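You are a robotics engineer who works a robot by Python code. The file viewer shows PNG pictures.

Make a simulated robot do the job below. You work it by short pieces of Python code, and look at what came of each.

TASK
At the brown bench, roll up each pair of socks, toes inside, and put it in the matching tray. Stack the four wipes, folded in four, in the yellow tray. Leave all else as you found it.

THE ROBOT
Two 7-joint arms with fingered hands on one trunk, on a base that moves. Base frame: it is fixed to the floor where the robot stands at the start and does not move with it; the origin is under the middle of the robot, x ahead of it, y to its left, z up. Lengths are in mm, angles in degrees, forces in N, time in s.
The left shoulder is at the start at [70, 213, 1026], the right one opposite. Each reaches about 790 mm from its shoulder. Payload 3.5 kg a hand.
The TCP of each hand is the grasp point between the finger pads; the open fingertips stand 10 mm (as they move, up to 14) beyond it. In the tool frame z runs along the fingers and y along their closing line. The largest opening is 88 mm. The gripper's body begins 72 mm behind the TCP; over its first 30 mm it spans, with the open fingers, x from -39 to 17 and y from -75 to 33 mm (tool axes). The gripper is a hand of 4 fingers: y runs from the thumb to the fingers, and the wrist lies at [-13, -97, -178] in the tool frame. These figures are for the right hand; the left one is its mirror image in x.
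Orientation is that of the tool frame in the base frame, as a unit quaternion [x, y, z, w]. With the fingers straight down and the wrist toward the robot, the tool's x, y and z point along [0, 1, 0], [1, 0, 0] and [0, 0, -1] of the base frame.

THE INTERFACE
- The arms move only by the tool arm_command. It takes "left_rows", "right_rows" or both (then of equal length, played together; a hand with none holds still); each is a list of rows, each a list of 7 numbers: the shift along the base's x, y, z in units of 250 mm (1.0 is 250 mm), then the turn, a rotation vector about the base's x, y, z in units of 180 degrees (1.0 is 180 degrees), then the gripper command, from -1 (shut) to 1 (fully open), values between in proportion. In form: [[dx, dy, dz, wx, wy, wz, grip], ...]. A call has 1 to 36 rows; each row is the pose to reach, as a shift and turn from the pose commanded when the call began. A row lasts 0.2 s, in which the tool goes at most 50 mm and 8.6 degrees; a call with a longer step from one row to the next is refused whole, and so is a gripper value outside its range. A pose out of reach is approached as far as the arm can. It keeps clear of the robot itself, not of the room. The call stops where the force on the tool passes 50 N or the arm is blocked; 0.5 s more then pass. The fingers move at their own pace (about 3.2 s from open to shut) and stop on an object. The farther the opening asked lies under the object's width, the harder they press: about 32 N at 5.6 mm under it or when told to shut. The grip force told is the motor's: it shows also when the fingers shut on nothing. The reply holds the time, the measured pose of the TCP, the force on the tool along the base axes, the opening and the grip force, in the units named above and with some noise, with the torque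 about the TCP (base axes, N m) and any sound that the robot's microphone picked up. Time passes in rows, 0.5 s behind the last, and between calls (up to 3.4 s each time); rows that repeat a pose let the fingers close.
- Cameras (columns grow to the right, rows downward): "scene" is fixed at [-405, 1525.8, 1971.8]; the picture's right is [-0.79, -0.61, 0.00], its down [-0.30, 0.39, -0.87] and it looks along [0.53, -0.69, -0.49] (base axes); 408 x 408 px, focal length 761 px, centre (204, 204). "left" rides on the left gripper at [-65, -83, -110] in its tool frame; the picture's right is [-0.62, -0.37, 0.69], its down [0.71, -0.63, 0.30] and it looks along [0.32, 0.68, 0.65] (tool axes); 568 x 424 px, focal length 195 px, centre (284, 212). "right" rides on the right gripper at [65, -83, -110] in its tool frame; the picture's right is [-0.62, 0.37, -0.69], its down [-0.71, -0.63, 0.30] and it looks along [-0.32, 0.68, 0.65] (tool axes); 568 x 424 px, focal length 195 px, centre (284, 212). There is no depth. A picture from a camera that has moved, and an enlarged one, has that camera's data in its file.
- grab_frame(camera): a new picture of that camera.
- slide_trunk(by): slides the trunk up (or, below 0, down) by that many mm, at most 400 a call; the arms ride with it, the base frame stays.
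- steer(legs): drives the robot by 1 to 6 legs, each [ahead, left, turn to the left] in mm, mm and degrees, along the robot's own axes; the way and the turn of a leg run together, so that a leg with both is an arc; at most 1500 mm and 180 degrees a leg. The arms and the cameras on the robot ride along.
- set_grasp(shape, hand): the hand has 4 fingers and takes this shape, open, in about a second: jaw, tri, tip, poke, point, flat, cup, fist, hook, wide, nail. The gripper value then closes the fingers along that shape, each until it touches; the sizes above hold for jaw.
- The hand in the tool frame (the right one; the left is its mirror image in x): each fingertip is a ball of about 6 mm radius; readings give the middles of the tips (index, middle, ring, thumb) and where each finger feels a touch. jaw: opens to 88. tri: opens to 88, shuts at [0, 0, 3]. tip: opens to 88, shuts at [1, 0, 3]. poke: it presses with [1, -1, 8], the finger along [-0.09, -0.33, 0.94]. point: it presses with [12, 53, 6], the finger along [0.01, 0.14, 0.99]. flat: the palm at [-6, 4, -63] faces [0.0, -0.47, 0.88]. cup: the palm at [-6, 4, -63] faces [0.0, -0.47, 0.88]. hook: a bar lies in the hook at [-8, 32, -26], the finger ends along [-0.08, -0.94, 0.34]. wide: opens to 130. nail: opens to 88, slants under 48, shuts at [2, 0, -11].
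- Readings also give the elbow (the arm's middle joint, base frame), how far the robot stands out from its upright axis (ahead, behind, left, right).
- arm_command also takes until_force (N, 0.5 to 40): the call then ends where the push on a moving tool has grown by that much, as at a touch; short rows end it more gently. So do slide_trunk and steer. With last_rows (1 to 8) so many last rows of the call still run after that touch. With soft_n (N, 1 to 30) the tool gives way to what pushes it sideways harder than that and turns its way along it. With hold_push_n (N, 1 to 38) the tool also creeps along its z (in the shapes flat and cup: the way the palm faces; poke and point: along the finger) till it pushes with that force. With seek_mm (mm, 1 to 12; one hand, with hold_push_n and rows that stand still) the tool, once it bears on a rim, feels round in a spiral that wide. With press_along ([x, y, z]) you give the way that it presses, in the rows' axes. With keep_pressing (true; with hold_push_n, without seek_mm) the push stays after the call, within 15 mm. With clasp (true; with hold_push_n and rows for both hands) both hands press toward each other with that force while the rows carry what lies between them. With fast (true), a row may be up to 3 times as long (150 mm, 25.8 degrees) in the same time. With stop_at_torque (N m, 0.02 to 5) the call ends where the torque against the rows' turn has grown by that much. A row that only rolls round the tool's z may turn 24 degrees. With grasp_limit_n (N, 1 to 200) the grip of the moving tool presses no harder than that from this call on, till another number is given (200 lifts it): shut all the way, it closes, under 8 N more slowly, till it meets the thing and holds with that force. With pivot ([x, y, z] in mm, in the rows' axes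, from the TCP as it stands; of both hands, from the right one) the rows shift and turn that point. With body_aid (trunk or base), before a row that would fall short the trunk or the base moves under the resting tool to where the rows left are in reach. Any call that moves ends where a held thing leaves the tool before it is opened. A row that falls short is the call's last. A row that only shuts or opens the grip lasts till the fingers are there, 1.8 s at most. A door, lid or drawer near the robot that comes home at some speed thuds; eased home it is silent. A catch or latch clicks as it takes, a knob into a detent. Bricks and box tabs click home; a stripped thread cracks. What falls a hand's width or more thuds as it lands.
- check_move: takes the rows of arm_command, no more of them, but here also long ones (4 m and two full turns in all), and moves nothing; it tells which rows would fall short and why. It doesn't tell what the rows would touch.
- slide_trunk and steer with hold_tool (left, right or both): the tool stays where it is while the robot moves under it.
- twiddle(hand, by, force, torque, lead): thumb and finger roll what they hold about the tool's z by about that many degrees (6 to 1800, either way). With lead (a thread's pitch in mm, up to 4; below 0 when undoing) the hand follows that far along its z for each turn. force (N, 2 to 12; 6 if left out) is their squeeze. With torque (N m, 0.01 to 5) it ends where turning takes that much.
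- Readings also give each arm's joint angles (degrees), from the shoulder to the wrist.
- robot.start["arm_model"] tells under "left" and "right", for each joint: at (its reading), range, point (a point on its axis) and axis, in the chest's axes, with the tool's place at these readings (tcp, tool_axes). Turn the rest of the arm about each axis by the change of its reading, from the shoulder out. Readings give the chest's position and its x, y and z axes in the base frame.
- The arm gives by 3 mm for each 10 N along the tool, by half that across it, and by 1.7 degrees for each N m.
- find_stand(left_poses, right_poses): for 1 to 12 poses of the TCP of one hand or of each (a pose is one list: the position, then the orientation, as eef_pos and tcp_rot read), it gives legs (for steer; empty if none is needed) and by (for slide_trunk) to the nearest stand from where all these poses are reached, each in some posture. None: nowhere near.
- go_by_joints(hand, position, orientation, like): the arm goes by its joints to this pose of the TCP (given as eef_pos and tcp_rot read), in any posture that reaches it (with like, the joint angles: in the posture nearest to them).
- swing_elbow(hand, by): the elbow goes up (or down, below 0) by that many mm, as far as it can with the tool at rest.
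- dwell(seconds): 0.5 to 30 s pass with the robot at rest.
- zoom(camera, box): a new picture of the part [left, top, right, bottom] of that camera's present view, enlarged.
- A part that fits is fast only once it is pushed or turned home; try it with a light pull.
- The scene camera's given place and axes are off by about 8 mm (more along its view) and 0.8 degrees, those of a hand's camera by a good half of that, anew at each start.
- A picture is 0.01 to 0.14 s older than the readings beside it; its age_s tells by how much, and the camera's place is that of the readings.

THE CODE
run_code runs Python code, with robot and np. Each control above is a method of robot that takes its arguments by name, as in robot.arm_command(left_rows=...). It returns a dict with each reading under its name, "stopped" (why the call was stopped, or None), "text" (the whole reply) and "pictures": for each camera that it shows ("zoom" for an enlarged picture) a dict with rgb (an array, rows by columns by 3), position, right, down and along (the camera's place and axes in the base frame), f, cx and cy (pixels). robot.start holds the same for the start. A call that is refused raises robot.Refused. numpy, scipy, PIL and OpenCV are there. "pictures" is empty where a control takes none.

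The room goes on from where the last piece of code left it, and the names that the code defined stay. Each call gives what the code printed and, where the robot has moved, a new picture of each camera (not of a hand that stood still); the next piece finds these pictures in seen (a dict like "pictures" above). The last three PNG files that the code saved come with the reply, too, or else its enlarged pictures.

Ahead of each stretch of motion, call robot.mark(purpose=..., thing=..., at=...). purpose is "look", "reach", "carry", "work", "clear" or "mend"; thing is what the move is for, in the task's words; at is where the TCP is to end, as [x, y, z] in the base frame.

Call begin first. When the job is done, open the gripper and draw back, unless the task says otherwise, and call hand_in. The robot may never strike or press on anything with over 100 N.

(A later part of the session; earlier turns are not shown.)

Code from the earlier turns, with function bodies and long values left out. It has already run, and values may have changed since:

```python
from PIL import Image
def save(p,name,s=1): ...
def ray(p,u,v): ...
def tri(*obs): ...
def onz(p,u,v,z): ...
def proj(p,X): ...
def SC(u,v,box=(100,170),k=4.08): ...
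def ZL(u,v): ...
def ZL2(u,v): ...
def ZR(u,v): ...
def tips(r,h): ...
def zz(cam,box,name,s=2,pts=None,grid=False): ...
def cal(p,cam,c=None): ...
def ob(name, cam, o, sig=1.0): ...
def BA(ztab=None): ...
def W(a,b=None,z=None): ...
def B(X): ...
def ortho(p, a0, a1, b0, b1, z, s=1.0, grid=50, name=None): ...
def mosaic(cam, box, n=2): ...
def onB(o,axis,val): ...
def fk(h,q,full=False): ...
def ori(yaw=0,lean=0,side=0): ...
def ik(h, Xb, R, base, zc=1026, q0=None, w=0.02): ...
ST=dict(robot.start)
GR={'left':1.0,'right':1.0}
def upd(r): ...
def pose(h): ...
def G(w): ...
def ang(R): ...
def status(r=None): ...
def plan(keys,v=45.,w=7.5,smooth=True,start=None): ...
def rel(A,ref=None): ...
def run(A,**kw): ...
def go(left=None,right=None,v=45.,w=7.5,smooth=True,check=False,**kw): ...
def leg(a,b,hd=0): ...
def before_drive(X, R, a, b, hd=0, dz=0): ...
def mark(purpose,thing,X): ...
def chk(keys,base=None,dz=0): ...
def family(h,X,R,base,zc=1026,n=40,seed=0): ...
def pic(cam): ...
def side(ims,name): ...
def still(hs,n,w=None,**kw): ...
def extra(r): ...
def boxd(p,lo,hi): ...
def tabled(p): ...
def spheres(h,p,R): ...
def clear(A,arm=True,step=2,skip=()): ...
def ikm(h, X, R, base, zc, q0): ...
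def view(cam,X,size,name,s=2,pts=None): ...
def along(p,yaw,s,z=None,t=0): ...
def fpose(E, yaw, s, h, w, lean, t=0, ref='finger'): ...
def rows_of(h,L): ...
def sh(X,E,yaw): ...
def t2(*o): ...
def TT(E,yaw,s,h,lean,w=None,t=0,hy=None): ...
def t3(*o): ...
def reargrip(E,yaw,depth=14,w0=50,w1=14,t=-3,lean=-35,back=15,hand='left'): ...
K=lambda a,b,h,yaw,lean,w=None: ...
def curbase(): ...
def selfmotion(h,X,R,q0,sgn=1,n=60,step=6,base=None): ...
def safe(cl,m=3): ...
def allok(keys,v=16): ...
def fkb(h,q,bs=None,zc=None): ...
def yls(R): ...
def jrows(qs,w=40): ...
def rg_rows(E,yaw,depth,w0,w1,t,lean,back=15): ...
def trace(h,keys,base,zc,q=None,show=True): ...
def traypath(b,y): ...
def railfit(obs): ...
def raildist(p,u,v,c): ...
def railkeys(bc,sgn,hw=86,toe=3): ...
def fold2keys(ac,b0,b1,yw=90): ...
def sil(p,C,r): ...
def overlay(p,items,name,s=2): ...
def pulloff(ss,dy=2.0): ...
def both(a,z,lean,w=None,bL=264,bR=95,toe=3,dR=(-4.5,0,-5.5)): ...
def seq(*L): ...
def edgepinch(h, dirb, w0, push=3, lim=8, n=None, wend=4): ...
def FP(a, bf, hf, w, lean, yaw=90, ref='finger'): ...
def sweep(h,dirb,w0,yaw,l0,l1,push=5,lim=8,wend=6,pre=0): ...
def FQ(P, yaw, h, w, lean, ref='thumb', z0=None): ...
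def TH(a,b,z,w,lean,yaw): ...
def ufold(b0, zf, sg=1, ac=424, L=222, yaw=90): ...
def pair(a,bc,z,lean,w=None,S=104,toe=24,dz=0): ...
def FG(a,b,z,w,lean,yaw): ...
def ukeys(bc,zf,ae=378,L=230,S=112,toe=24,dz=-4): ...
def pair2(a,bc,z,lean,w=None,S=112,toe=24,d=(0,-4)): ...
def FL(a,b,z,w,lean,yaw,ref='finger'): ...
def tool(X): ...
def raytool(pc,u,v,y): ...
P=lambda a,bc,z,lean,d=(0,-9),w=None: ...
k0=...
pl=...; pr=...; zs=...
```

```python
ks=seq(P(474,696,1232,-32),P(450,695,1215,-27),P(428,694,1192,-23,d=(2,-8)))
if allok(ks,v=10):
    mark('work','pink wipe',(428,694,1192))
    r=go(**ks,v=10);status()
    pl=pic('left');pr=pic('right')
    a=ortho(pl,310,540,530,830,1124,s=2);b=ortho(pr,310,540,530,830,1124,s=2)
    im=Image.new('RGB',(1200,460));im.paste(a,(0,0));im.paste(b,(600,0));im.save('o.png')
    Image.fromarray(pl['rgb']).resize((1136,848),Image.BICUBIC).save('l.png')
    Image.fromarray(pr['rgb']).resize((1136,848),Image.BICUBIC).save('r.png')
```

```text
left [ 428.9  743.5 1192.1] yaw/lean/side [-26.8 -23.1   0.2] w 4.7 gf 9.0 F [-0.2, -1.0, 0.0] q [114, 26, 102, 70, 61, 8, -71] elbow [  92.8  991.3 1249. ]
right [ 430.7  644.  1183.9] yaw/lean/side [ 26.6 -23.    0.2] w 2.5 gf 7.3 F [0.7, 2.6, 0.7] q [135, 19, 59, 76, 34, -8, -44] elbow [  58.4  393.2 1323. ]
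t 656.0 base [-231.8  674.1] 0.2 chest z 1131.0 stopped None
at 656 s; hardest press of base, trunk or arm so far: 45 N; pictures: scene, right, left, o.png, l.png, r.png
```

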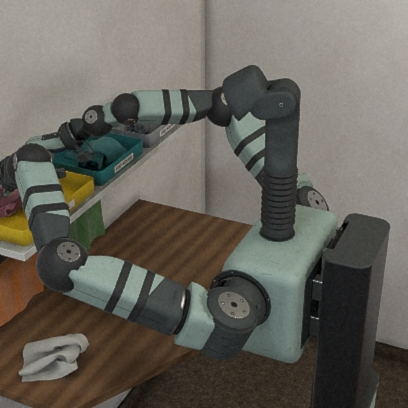

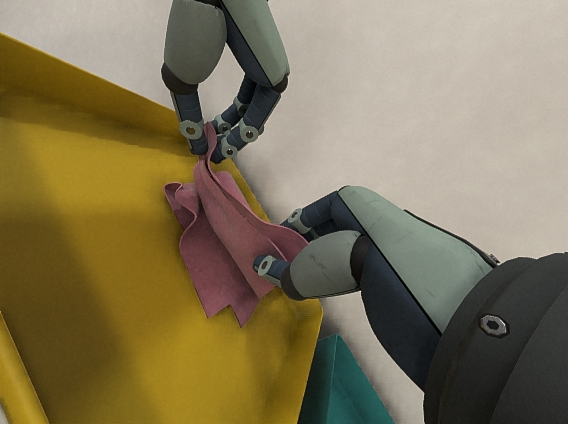

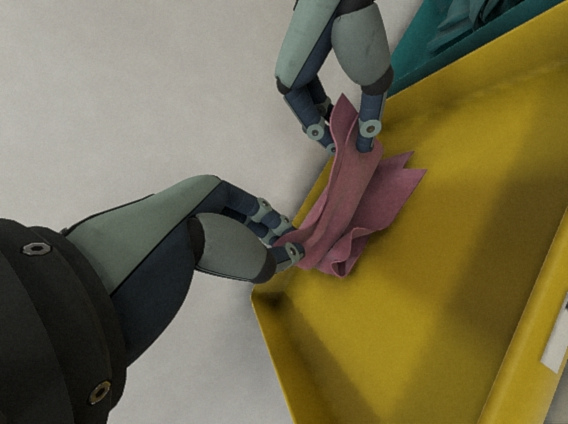

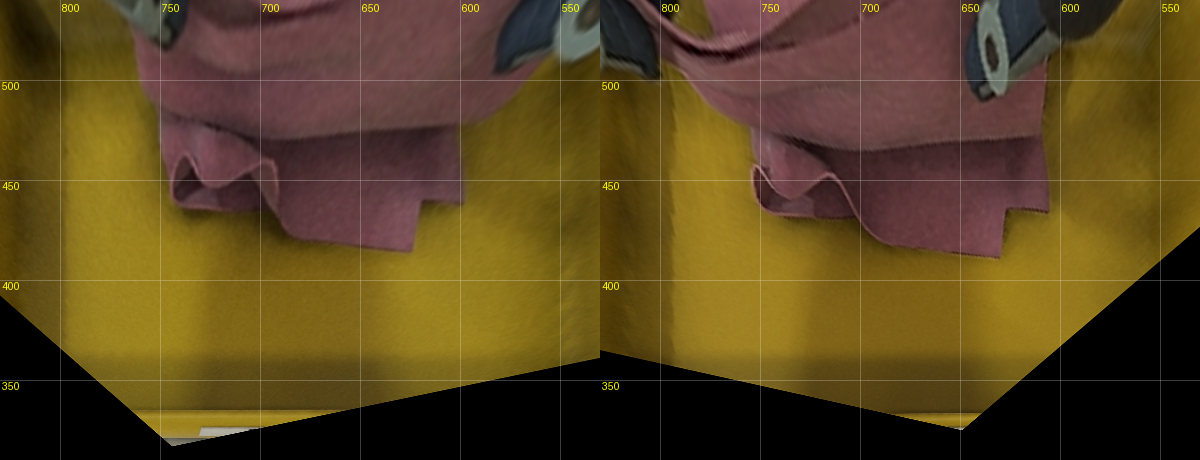

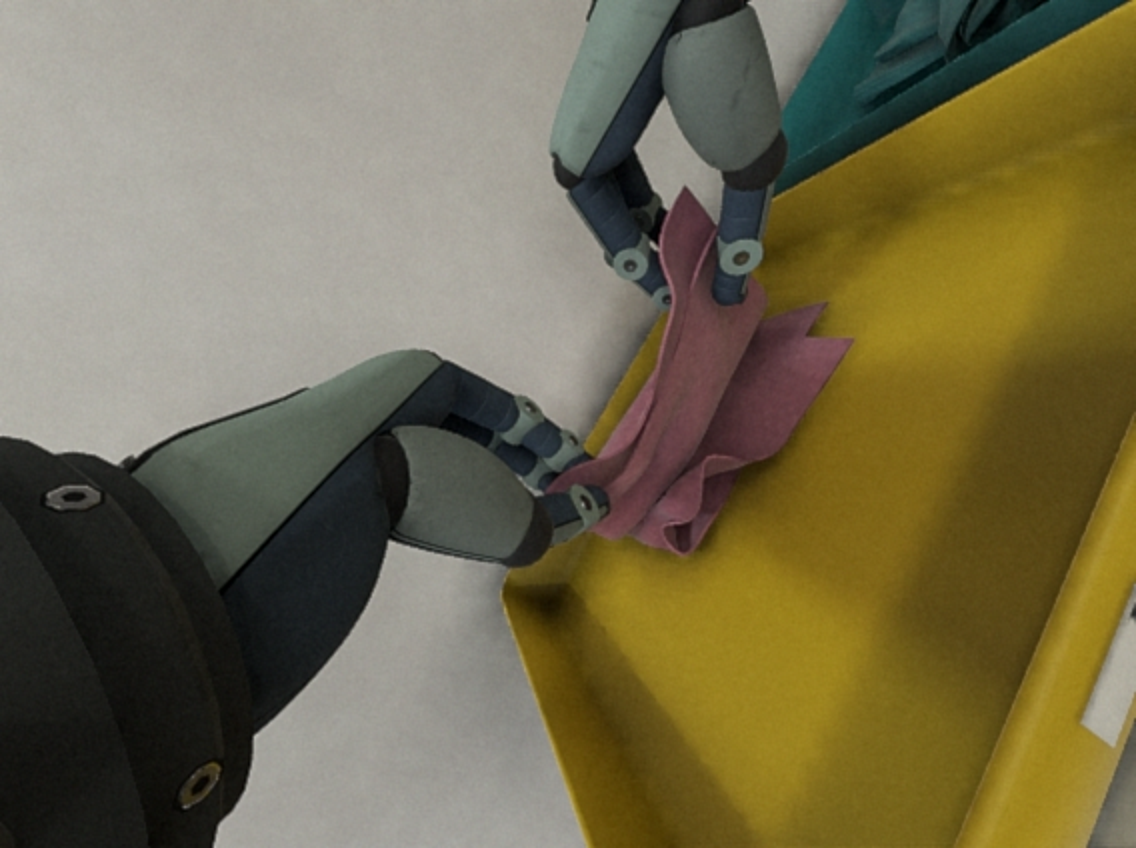

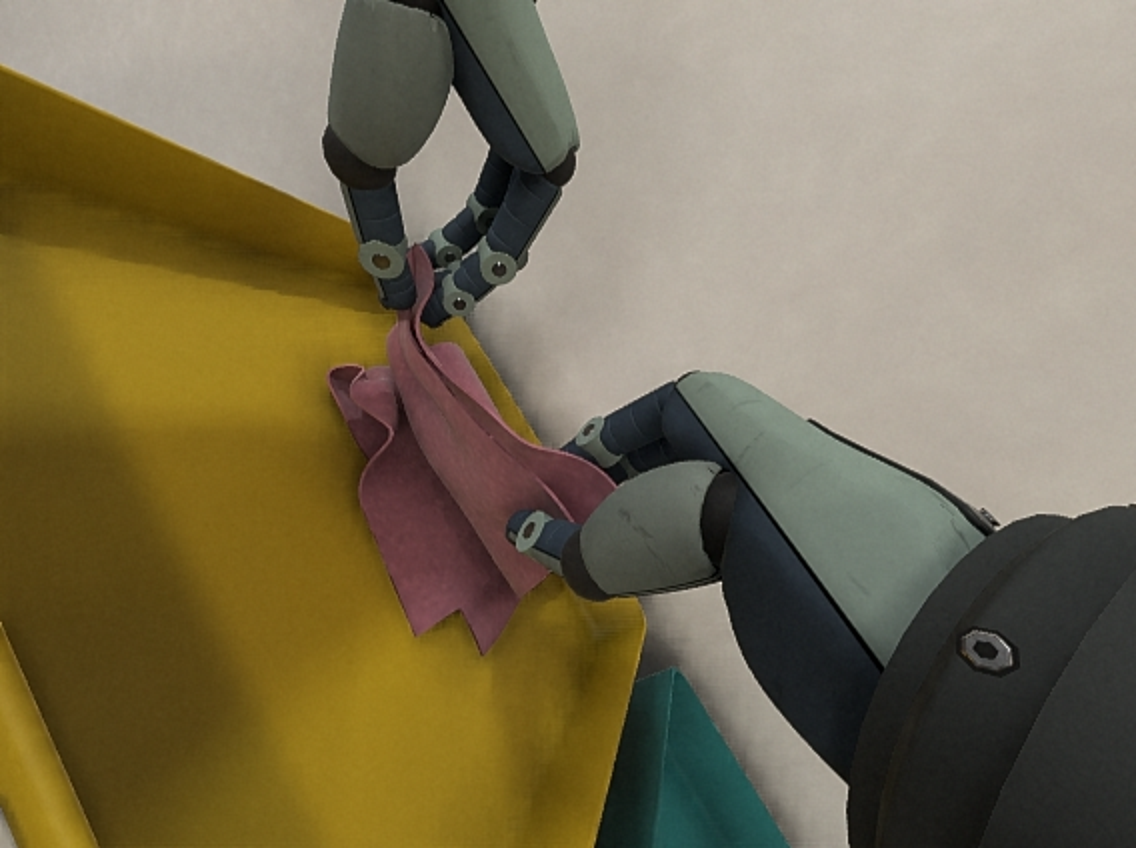

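```python
def tipz(h): return B(tips(ST,h))
ks=seq(P(445,692,1165,-23,d=(-3,-5)),P(458,691,1146,-23,d=(-5,-4)))
mark('work','pink wipe',(458,691,1136))
r=go(**ks,v=9);status();print(tipz('left').round(1),tipz('right').round(1))
def touch(h,f=1.5,depth=16,step=1.3):
    p,R=pose(h);n=int(depth/step)
    r=run({h:[(p-np.array([0,0,step*(i+1)]),R,GR[h]) for i in range(n)]},until_force=f)
    print(h,B(pose(h)[0]).round(1),ST[h+'_contact_force'],tipz(h)[:,2].round(1));return r
r=touch('left');r=touch('right')
pl=pic('left');pr=pic('right')
Image.fromarray(pl['rgb']).resize((1136,848),Image.BICUBIC).save('l.png')
Image.fromarray(pr['rgb']).resize((1136,848),Image.BICUBIC).save('r.png')
```

```text
left [ 457.1  740.3 1147.2] yaw/lean/side [-27.3 -23.3  -0. ] w 4.9 gf 9.3 F [-0.3, -1.8, 1.8] q [108, 24, 101, 67, 55, 9, -76] elbow [ 104.9  985.4 1221.9]
right [ 451.6  641.5 1143.9] yaw/lean/side [ 27.1 -23.    0.2] w 2.5 gf 6.7 F [0.1, 2.6, 3.1] q [129, 18, 57, 74, 29, -6, -46] elbow [  75.5  395.3 1300.9]
t 658.0 base [-231.8  674.1] 0.2 chest z 1130.6 stopped None
[[ 460.   732.6 1146.1]
 [ 468.1  744.7 1147.9]
 [ 469.8  760.4 1147.9]
 [ 452.2  741.8 1143.7]] [[ 454.3  648.5 1142.6]
 [ 460.6  635.2 1142.2]
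 [ 462.6  621.9 1142.8]
 [ 445.5  639.4 1139.1]]
STOP: stopped in row 7 (left hand): the force on the tool changed by as much as was asked; the commanded pose now lies on the row's line, as far along as the tool got
left [ 457.   740.1 1140.5] [-0.6, -1.3, 2.2] [1139.4 1141.2 1141.2 1137. ]
STOP: stopped in row 3 (right hand): the force on the tool changed by as much as was asked; the commanded pose now lies on the row's line, as far along as the tool got
right [ 452.3  641.9 1143.6] [0.3, 2.6, 2.8] [1141.9 1141.9 1142.5 1138.9]
at 661 s; hardest press of base, trunk or arm so far: 45 N; pictures: scene, right, left, l.png, r.png
```

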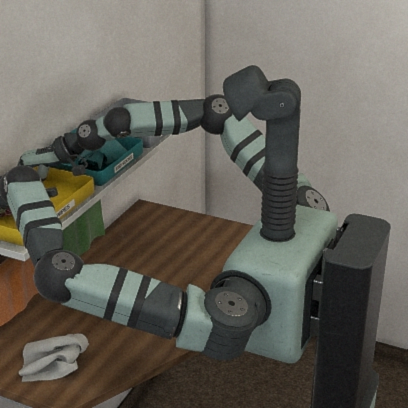

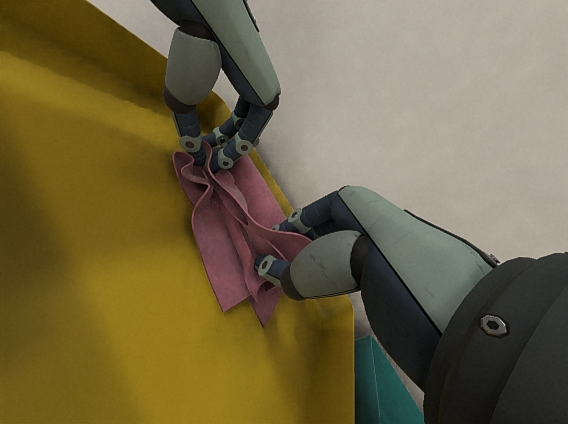

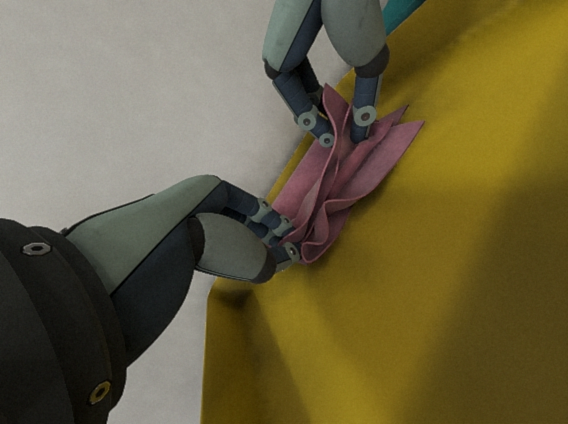

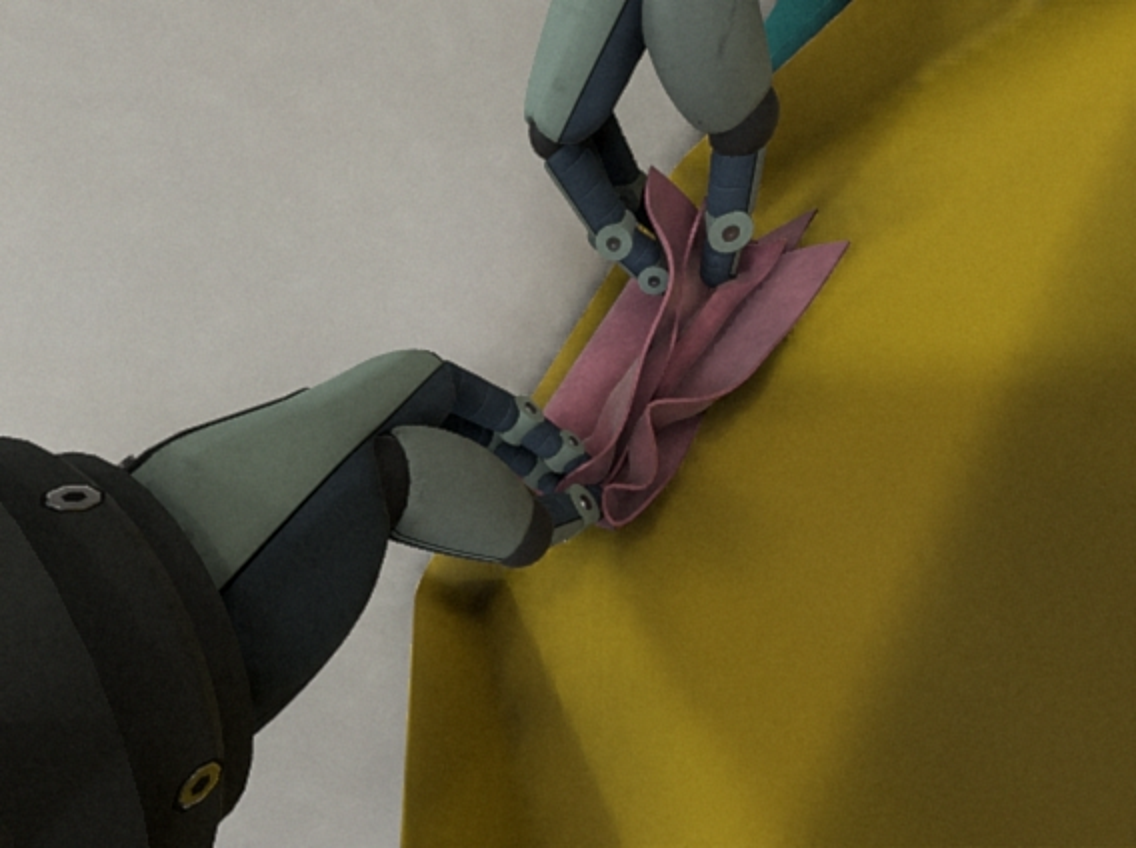

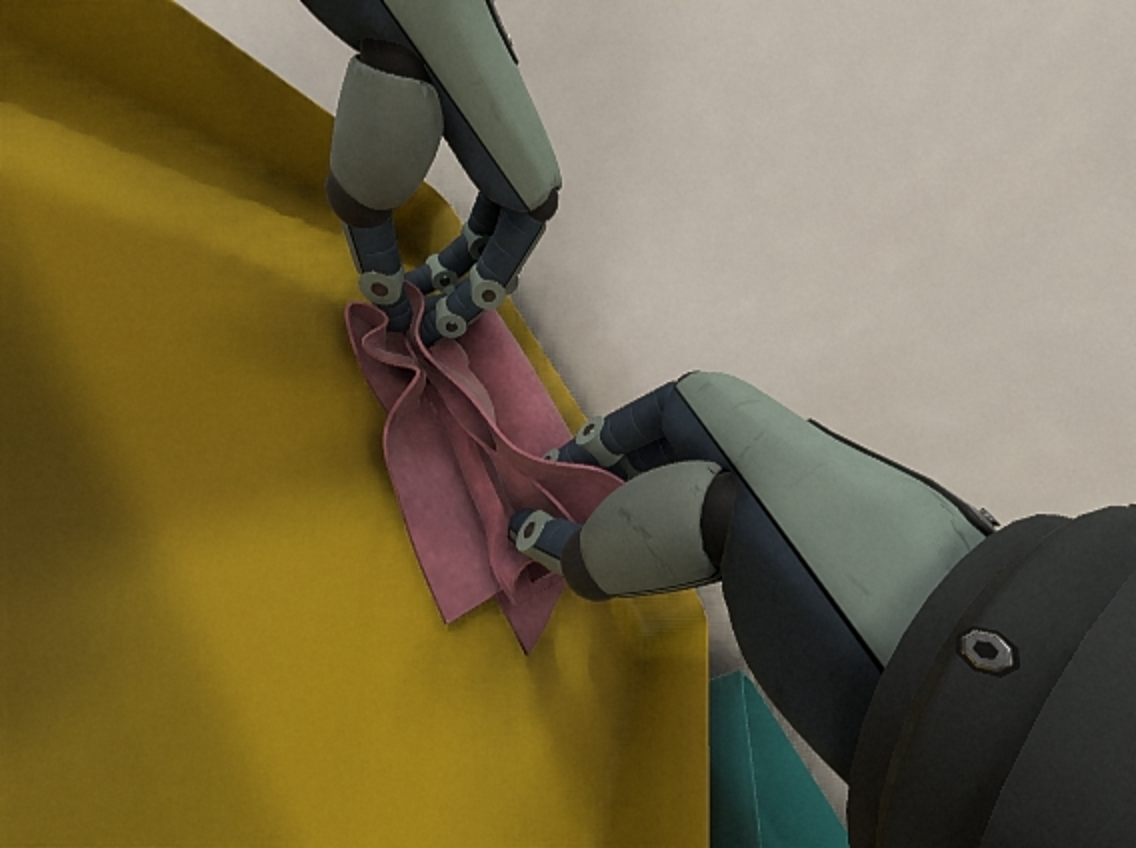

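```python
pL,RL=pose('left');XL=B(pL);pR,RR=pose('right');XR=B(pR);print(XL,XR)
fs=np.r_[0.03,np.linspace(0.14,1,7)]
mark('work','pink wipe',(XL[0]-56,XL[1],XL[2]))
A={'left':[(W((XL[0]-56*f,XL[1]+2*f,XL[2]-0.5)),RL,GR['left']) for f in fs],'right':[(W((XR[0]-47*f,XR[1]+2*f,XR[2]-0.5)),RR,GR['right']) for f in fs]}
r=run(A);status()
ks=seq(P(408,693,1165,-23,d=(2,-5)),P(422,694,1195,-23,d=(2,-7)),P(436,694,1218,-23,d=(2,-9)))
r=go(**ks,v=10);status()
pl=pic('left');pr=pic('right')
a=ortho(pl,310,540,530,830,1124,s=2);b=ortho(pr,310,540,530,830,1124,s=2)
im=Image.new('RGB',(1200,460));im.paste(a,(0,0));im.paste(b,(600,0));im.save('o.png')
Image.fromarray(pl['rgb']).resize((1136,848),Image.BICUBIC).save('l.png')
Image.fromarray(pr['rgb']).resize((1136,848),Image.BICUBIC).save('r.png')
```

```text
[ 457.1  739.9 1140.7] [ 452.3  641.9 1143.6]
left [ 401.3  742.4 1140.1] yaw/lean/side [-27.2 -23.2   0.1] w 3.4 gf 8.6 F [0.4, -1.4, 1.4] q [108, 33, 102, 87, 59, 14, -64] elbow [  88.8 1025.2 1219. ]
right [ 406.3  644.7 1142.4] yaw/lean/side [ 27.1 -22.9   0.2] w 2.5 gf 6.9 F [0.2, 2.2, 1.6] q [134, 23, 58, 88, 32, 0, -41] elbow [  55.6  372.3 1317.1]
t 663.9 base [-231.8  674.1] 0.2 chest z 1130.6 stopped None
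left [ 437.3  744.1 1217.5] yaw/lean/side [-27.3 -23.1  -0. ] w 3.4 gf 9.2 F [-0.3, -0.6, 0.1] q [117, 22, 101, 61, 62, 3, -74] elbow [  90.7  973.4 1265. ]
right [ 437.8  643.6 1209. ] yaw/lean/side [ 27.1 -22.9   0.2] w 2.5 gf 7.3 F [0.3, 2.3, 0.6] q [136, 16, 58, 70, 33, -14, -44] elbow [  55.3  406.2 1329.9]
t 666.9 base [-231.8  674.1] 0.2 chest z 1130.7 stopped None
at 667 s; hardest press of base, trunk or arm so far: 45 N; pictures: scene, right, left, o.png, l.png, r.png
```

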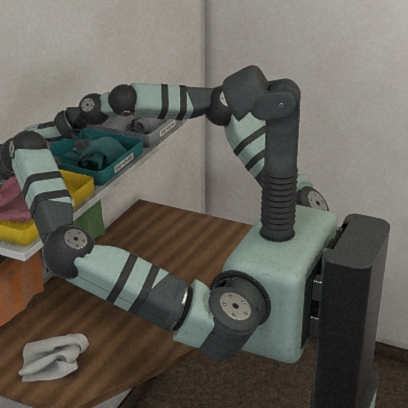

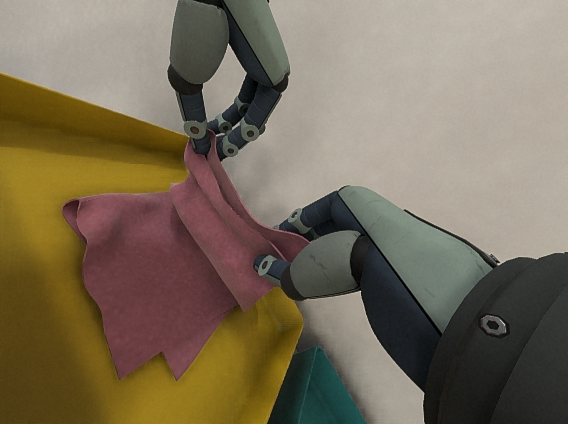

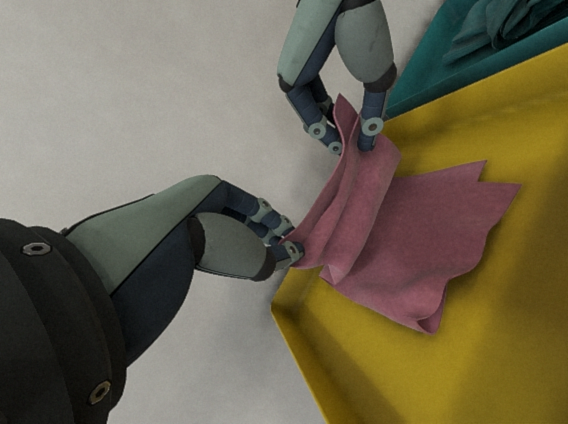

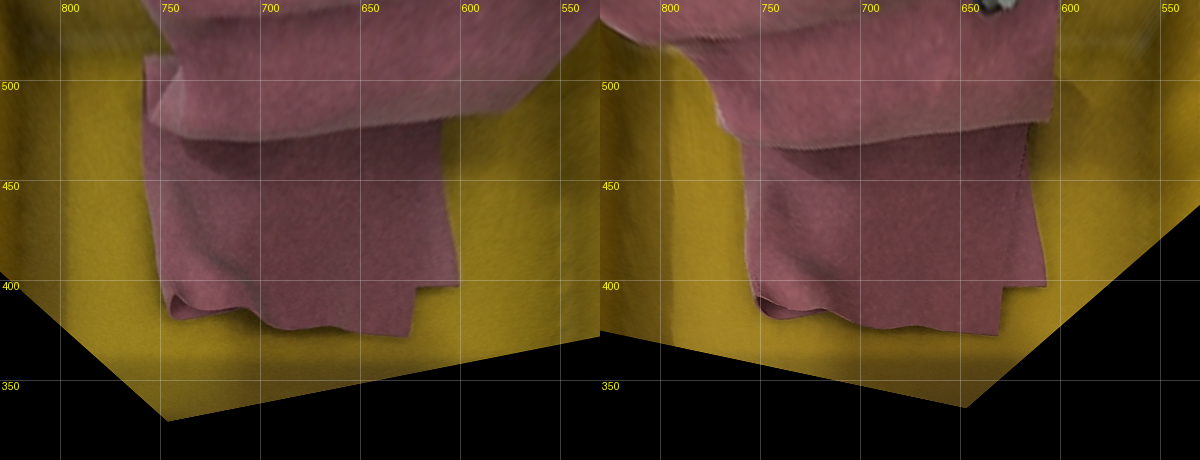

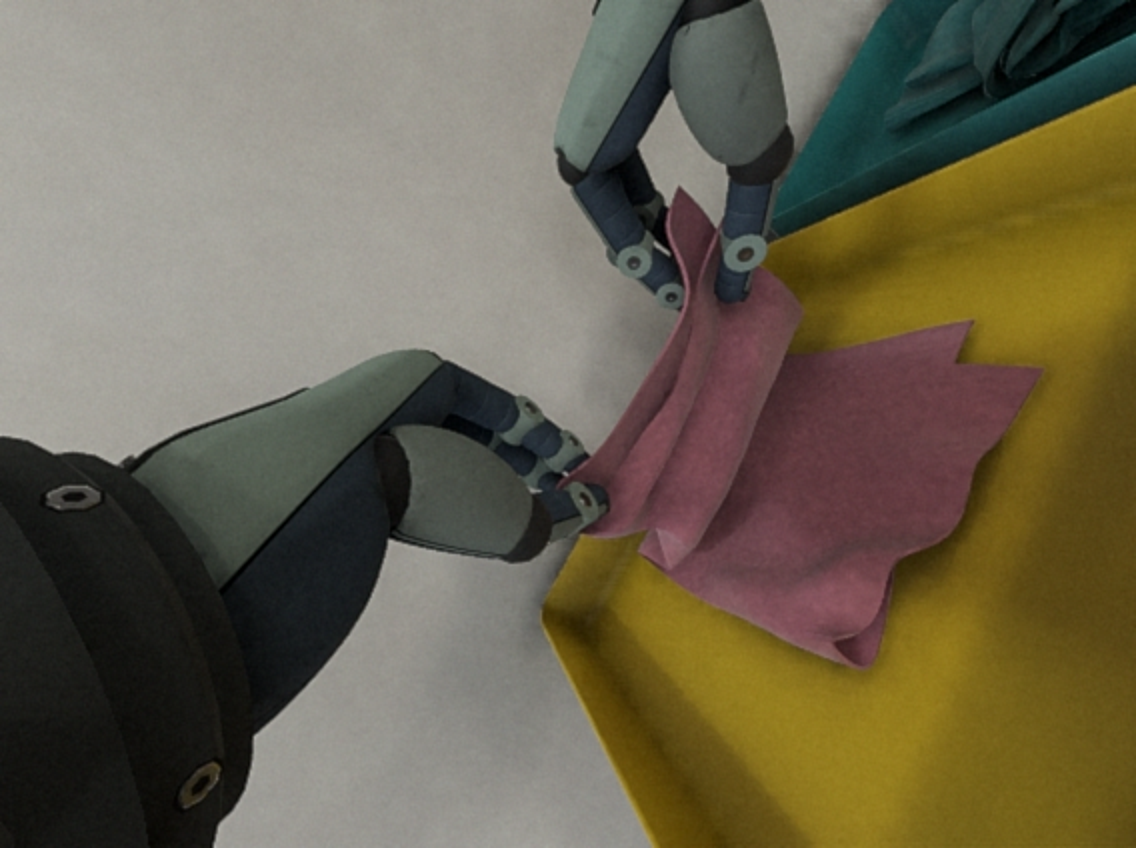

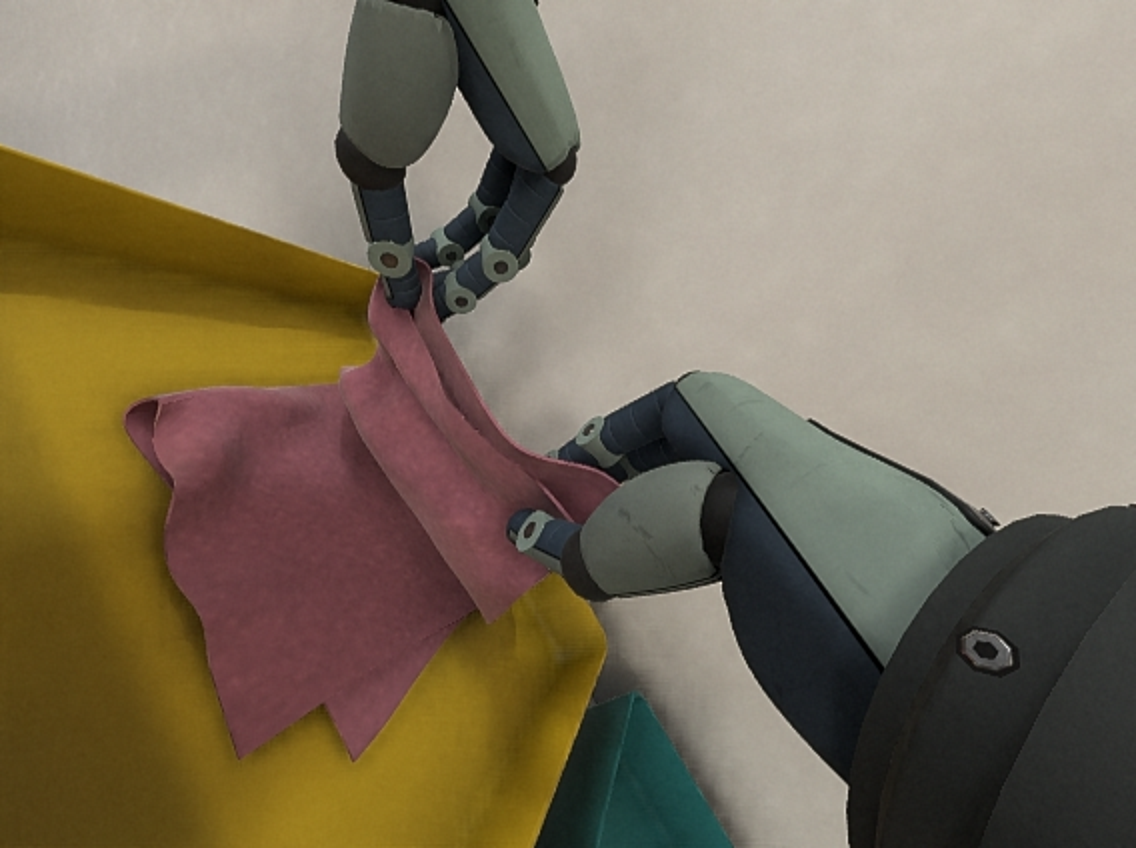

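```python
ks=seq(P(420,693,1198,-24,d=(2,-8)),P(404,692,1172,-25,d=(3,-6)),P(395,692,1150,-25,d=(4,-5)))
if allok(ks,v=10):
    mark('work','pink wipe',(395,692,1150))
    r=go(**ks,v=9);status()
    pl=pic('left');pr=pic('right')
    zl=view('left',(420,680,1135),220,'l.png');zr=view('right',(420,690,1135),220,'r.png');zs=view('scene',(420,700,1150),220,'s.png')
```

```text
left [ 394.7  741.1 1149.1] yaw/lean/side [-26.6 -25.   -0. ] w 3.4 gf 8.9 F [0.2, -1.0, 0.3] q [108, 34, 104, 90, 60, 16, -63] elbow [  86.6 1029.9 1217.9]
right [ 398.7  642.6 1145.7] yaw/lean/side [ 27.  -25.2   0.1] w 2.5 gf 7.2 F [0.5, 2.5, 1.6] q [135, 25, 58, 92, 31, 4, -41] elbow [  49.9  361.3 1317.1]
t 669.2 base [-231.8  674.1] 0.2 chest z 1130.7 stopped None
at 669 s; hardest press of base, trunk or arm so far: 45 N; pictures: scene, right, left, l.png, r.png, s.png
```

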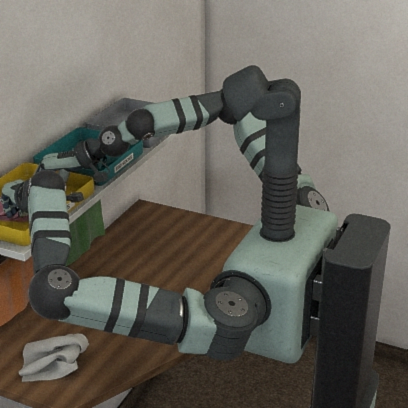

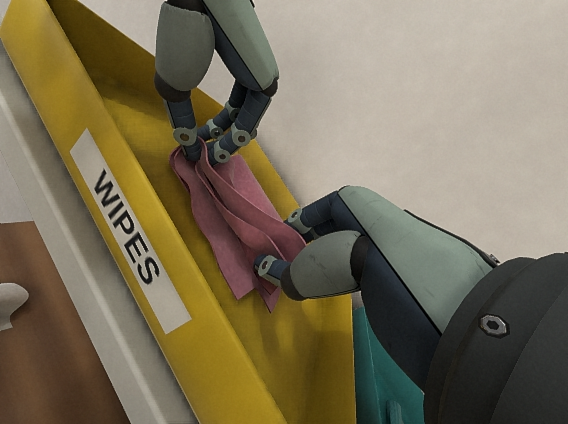

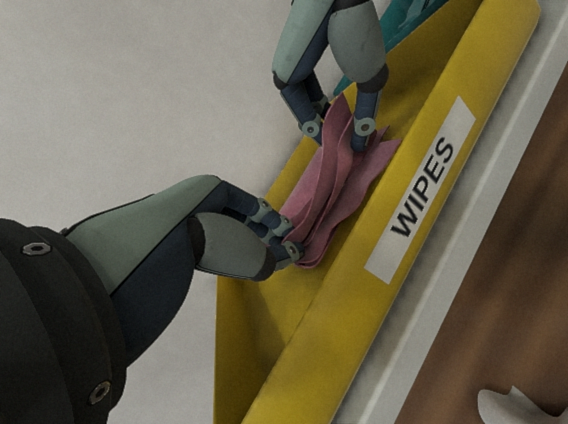

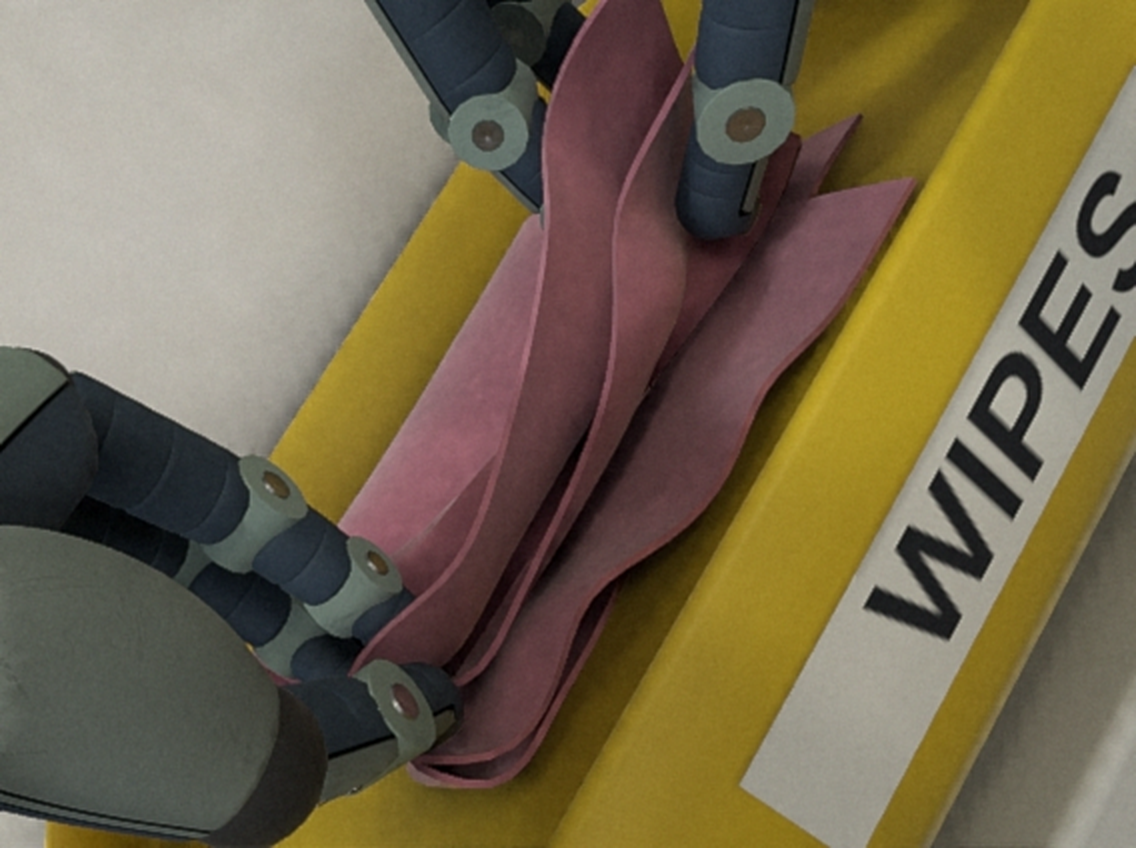

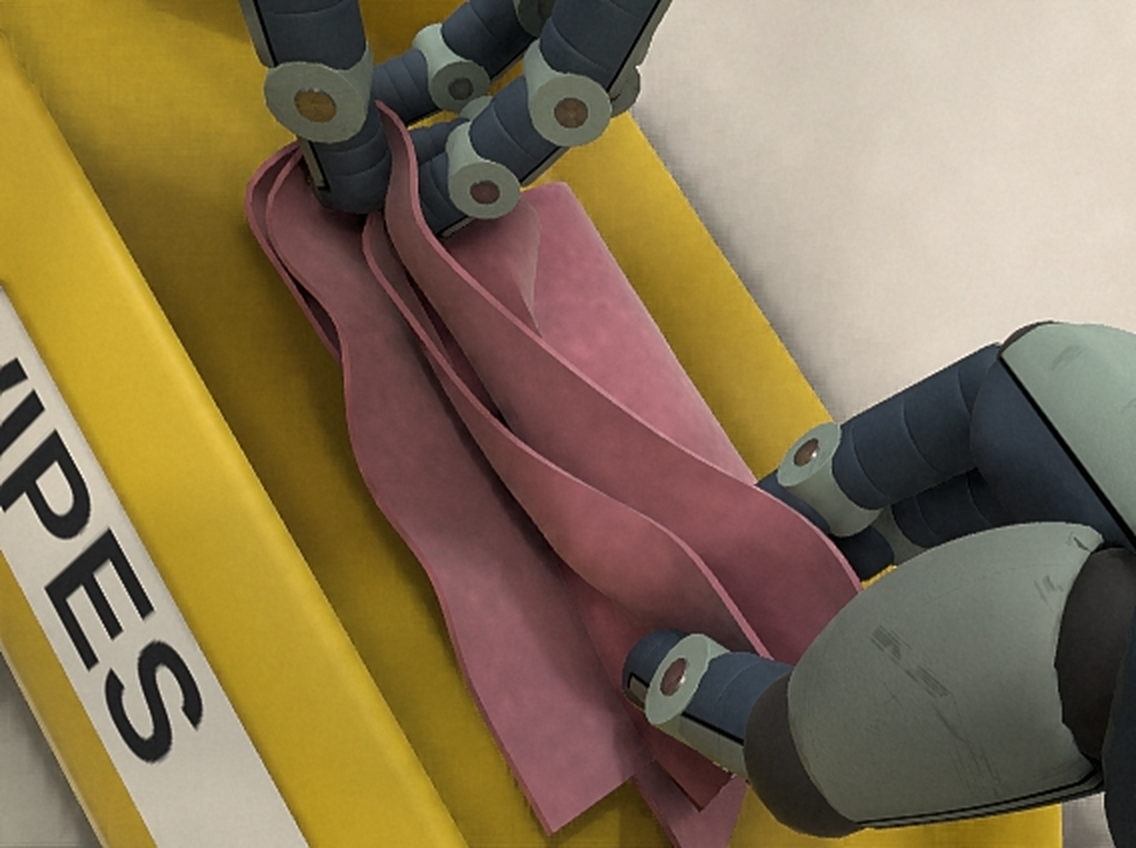

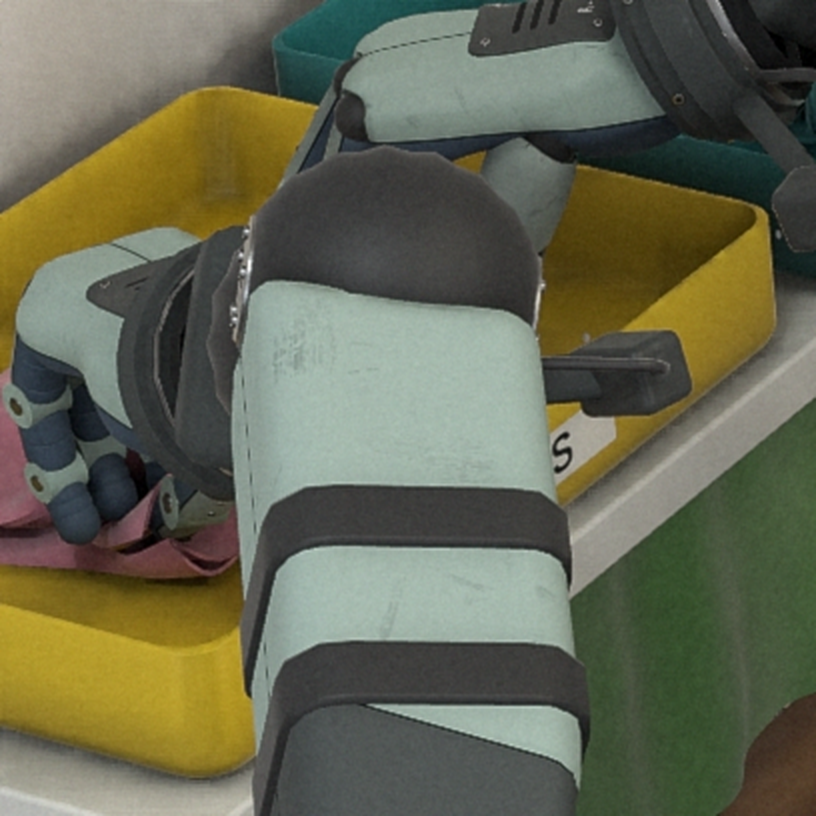

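```python
print([onB((zr,u/2,v/2),2,1138).tolist() for u,v in [(567,183),(755,483)]],[onB((zl,u/2,v/2),2,1138).tolist() for u,v in [(530,215),(340,520)]])
ks=seq(P(393,692,1154,-28,d=(-2,1)),P(390,692,1154,-30,d=(-8,0)))
r=go(**ks,v=5);status()
zl=view('left',(420,680,1135),220,'l.png');zr=view('right',(420,690,1135),220,'r.png')
```

```text
[[488.6, 765.8, 1138.0], [486.1, 665.6, 1138.0]] [[512.5, 601.5, 1138.0], [507.4, 711.8, 1138.0]]
left [ 389.5  741.8 1154.1] yaw/lean/side [-27.  -29.8  -0.1] w 3.2 gf 9.3 F [0.1, -0.7, -0.4] q [106, 37, 104, 96, 55, 20, -63] elbow [  80.2 1045.7 1208. ]
right [ 382.1  642.  1152.9] yaw/lean/side [ 26.8 -30.   -0.1] w 2.5 gf 7.2 F [0.6, 2.5, 0.8] q [137, 29, 59, 100, 30, 12, -39] elbow [  39.6  344.1 1319. ]
t 670.8 base [-231.8  674.1] 0.2 chest z 1130.7 stopped None
at 671 s; hardest press of base, trunk or arm so far: 45 N; pictures: scene, right, left, l.png, r.png
```

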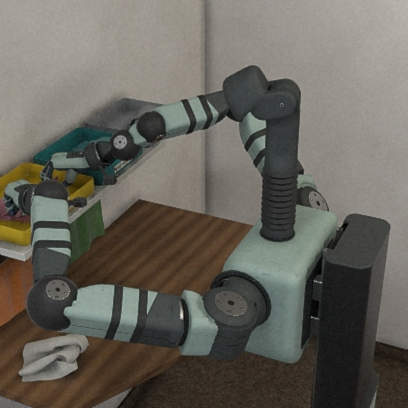

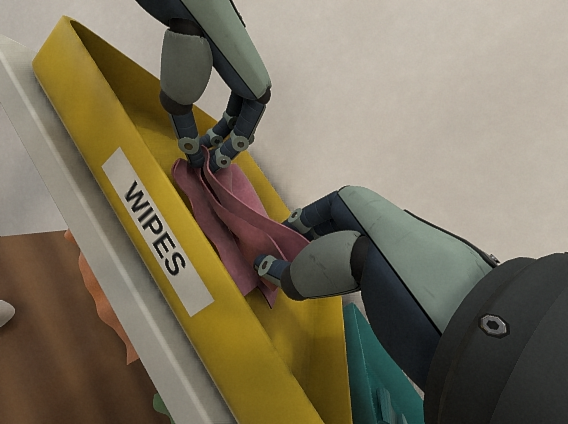

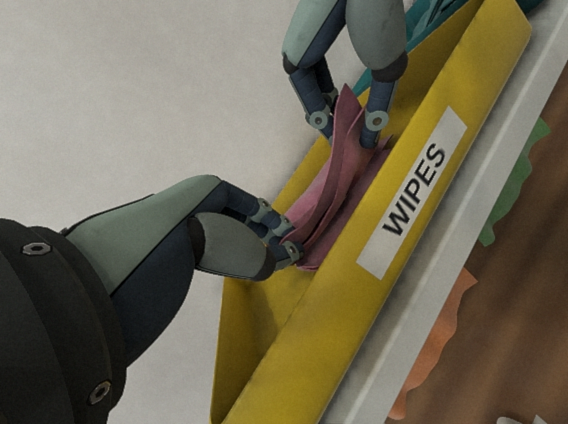

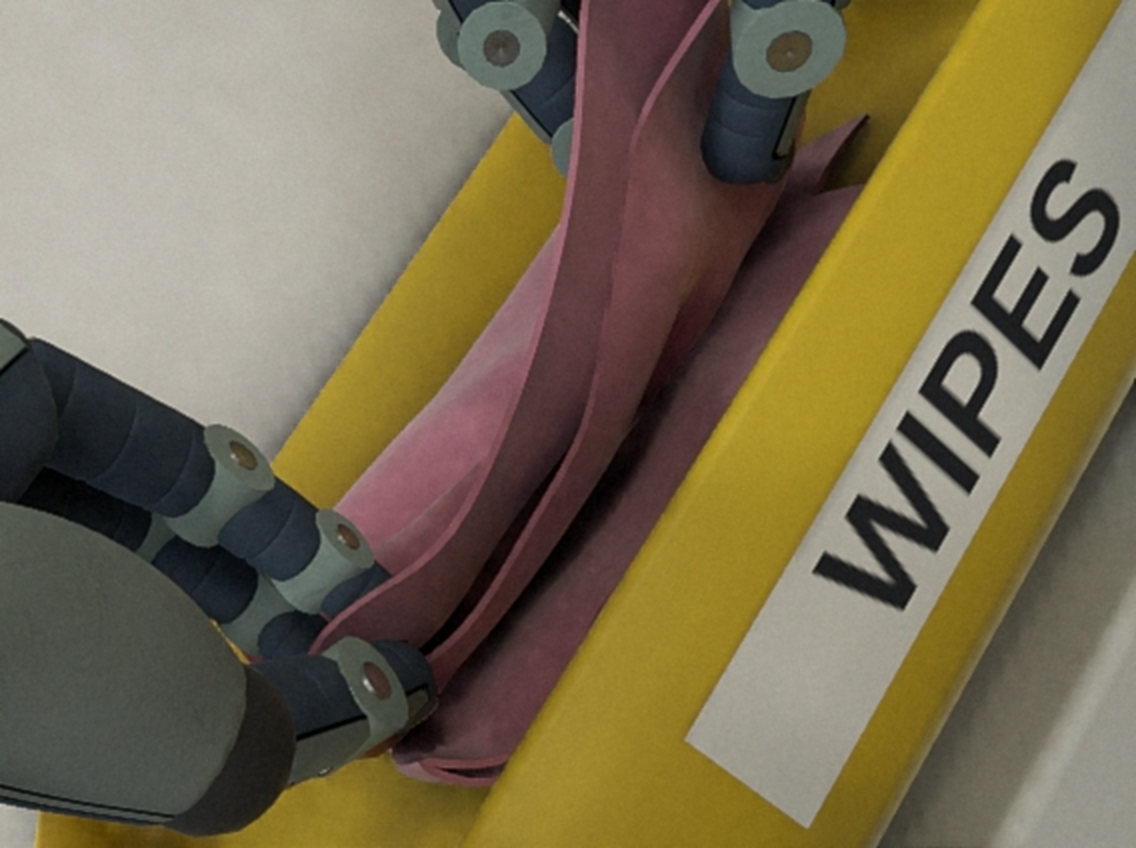

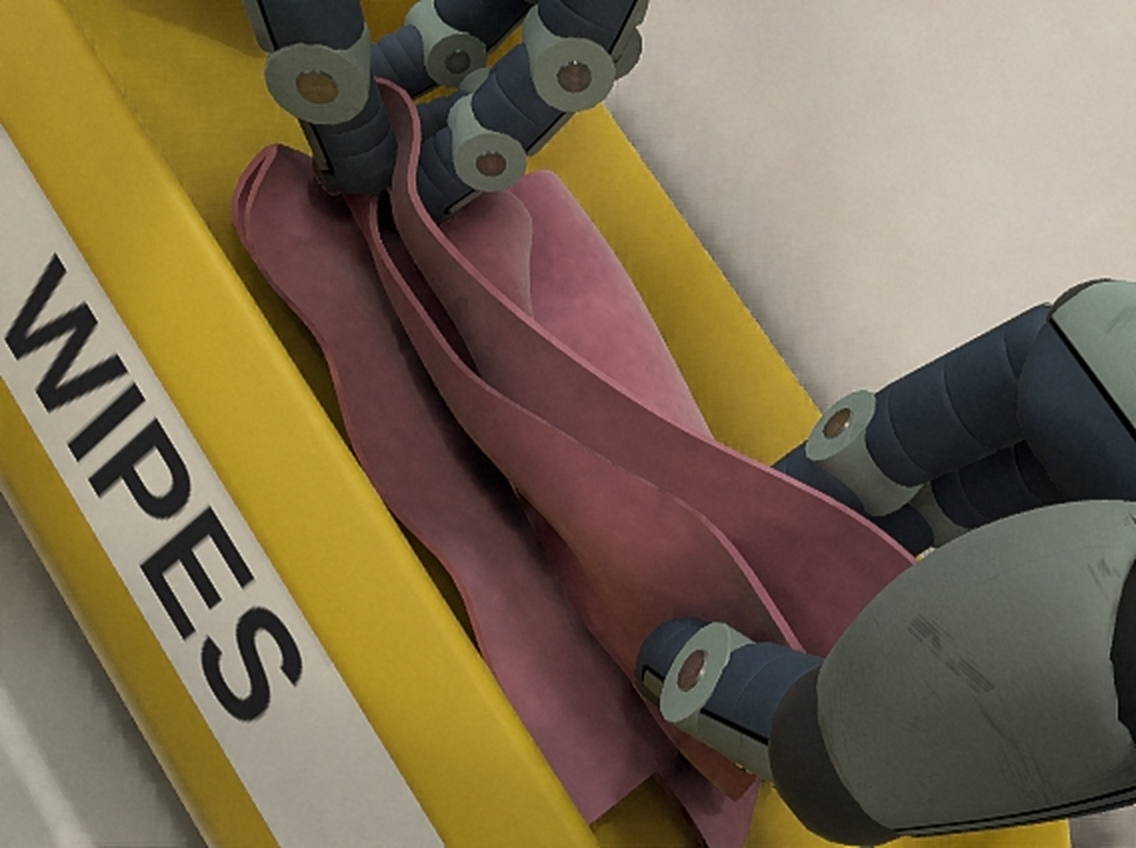

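```python
import inspect
status()
view('left',(420,690,1135),300,'l.png')
view('right',(420,690,1135),300,'r.png')
view('scene',(420,690,1135),70,'s.png')
```

```text
left [ 389.5  741.8 1154.1] yaw/lean/side [-27.  -29.8  -0.1] w 3.2 gf 9.3 F [0.1, -0.7, -0.4] q [106, 37, 104, 96, 55, 20, -63] elbow [  80.2 1045.7 1208. ]
right [ 382.1  642.  1152.9] yaw/lean/side [ 26.8 -30.   -0.1] w 2.5 gf 7.2 F [0.6, 2.5, 0.8] q [137, 29, 59, 100, 30, 12, -39] elbow [  39.6  344.1 1319. ]
t 670.8 base [-231.8  674.1] 0.2 chest z 1130.7 stopped None
at 671 s; hardest press of base, trunk or arm so far: 45 N; pictures: l.png, r.png, s.png
```

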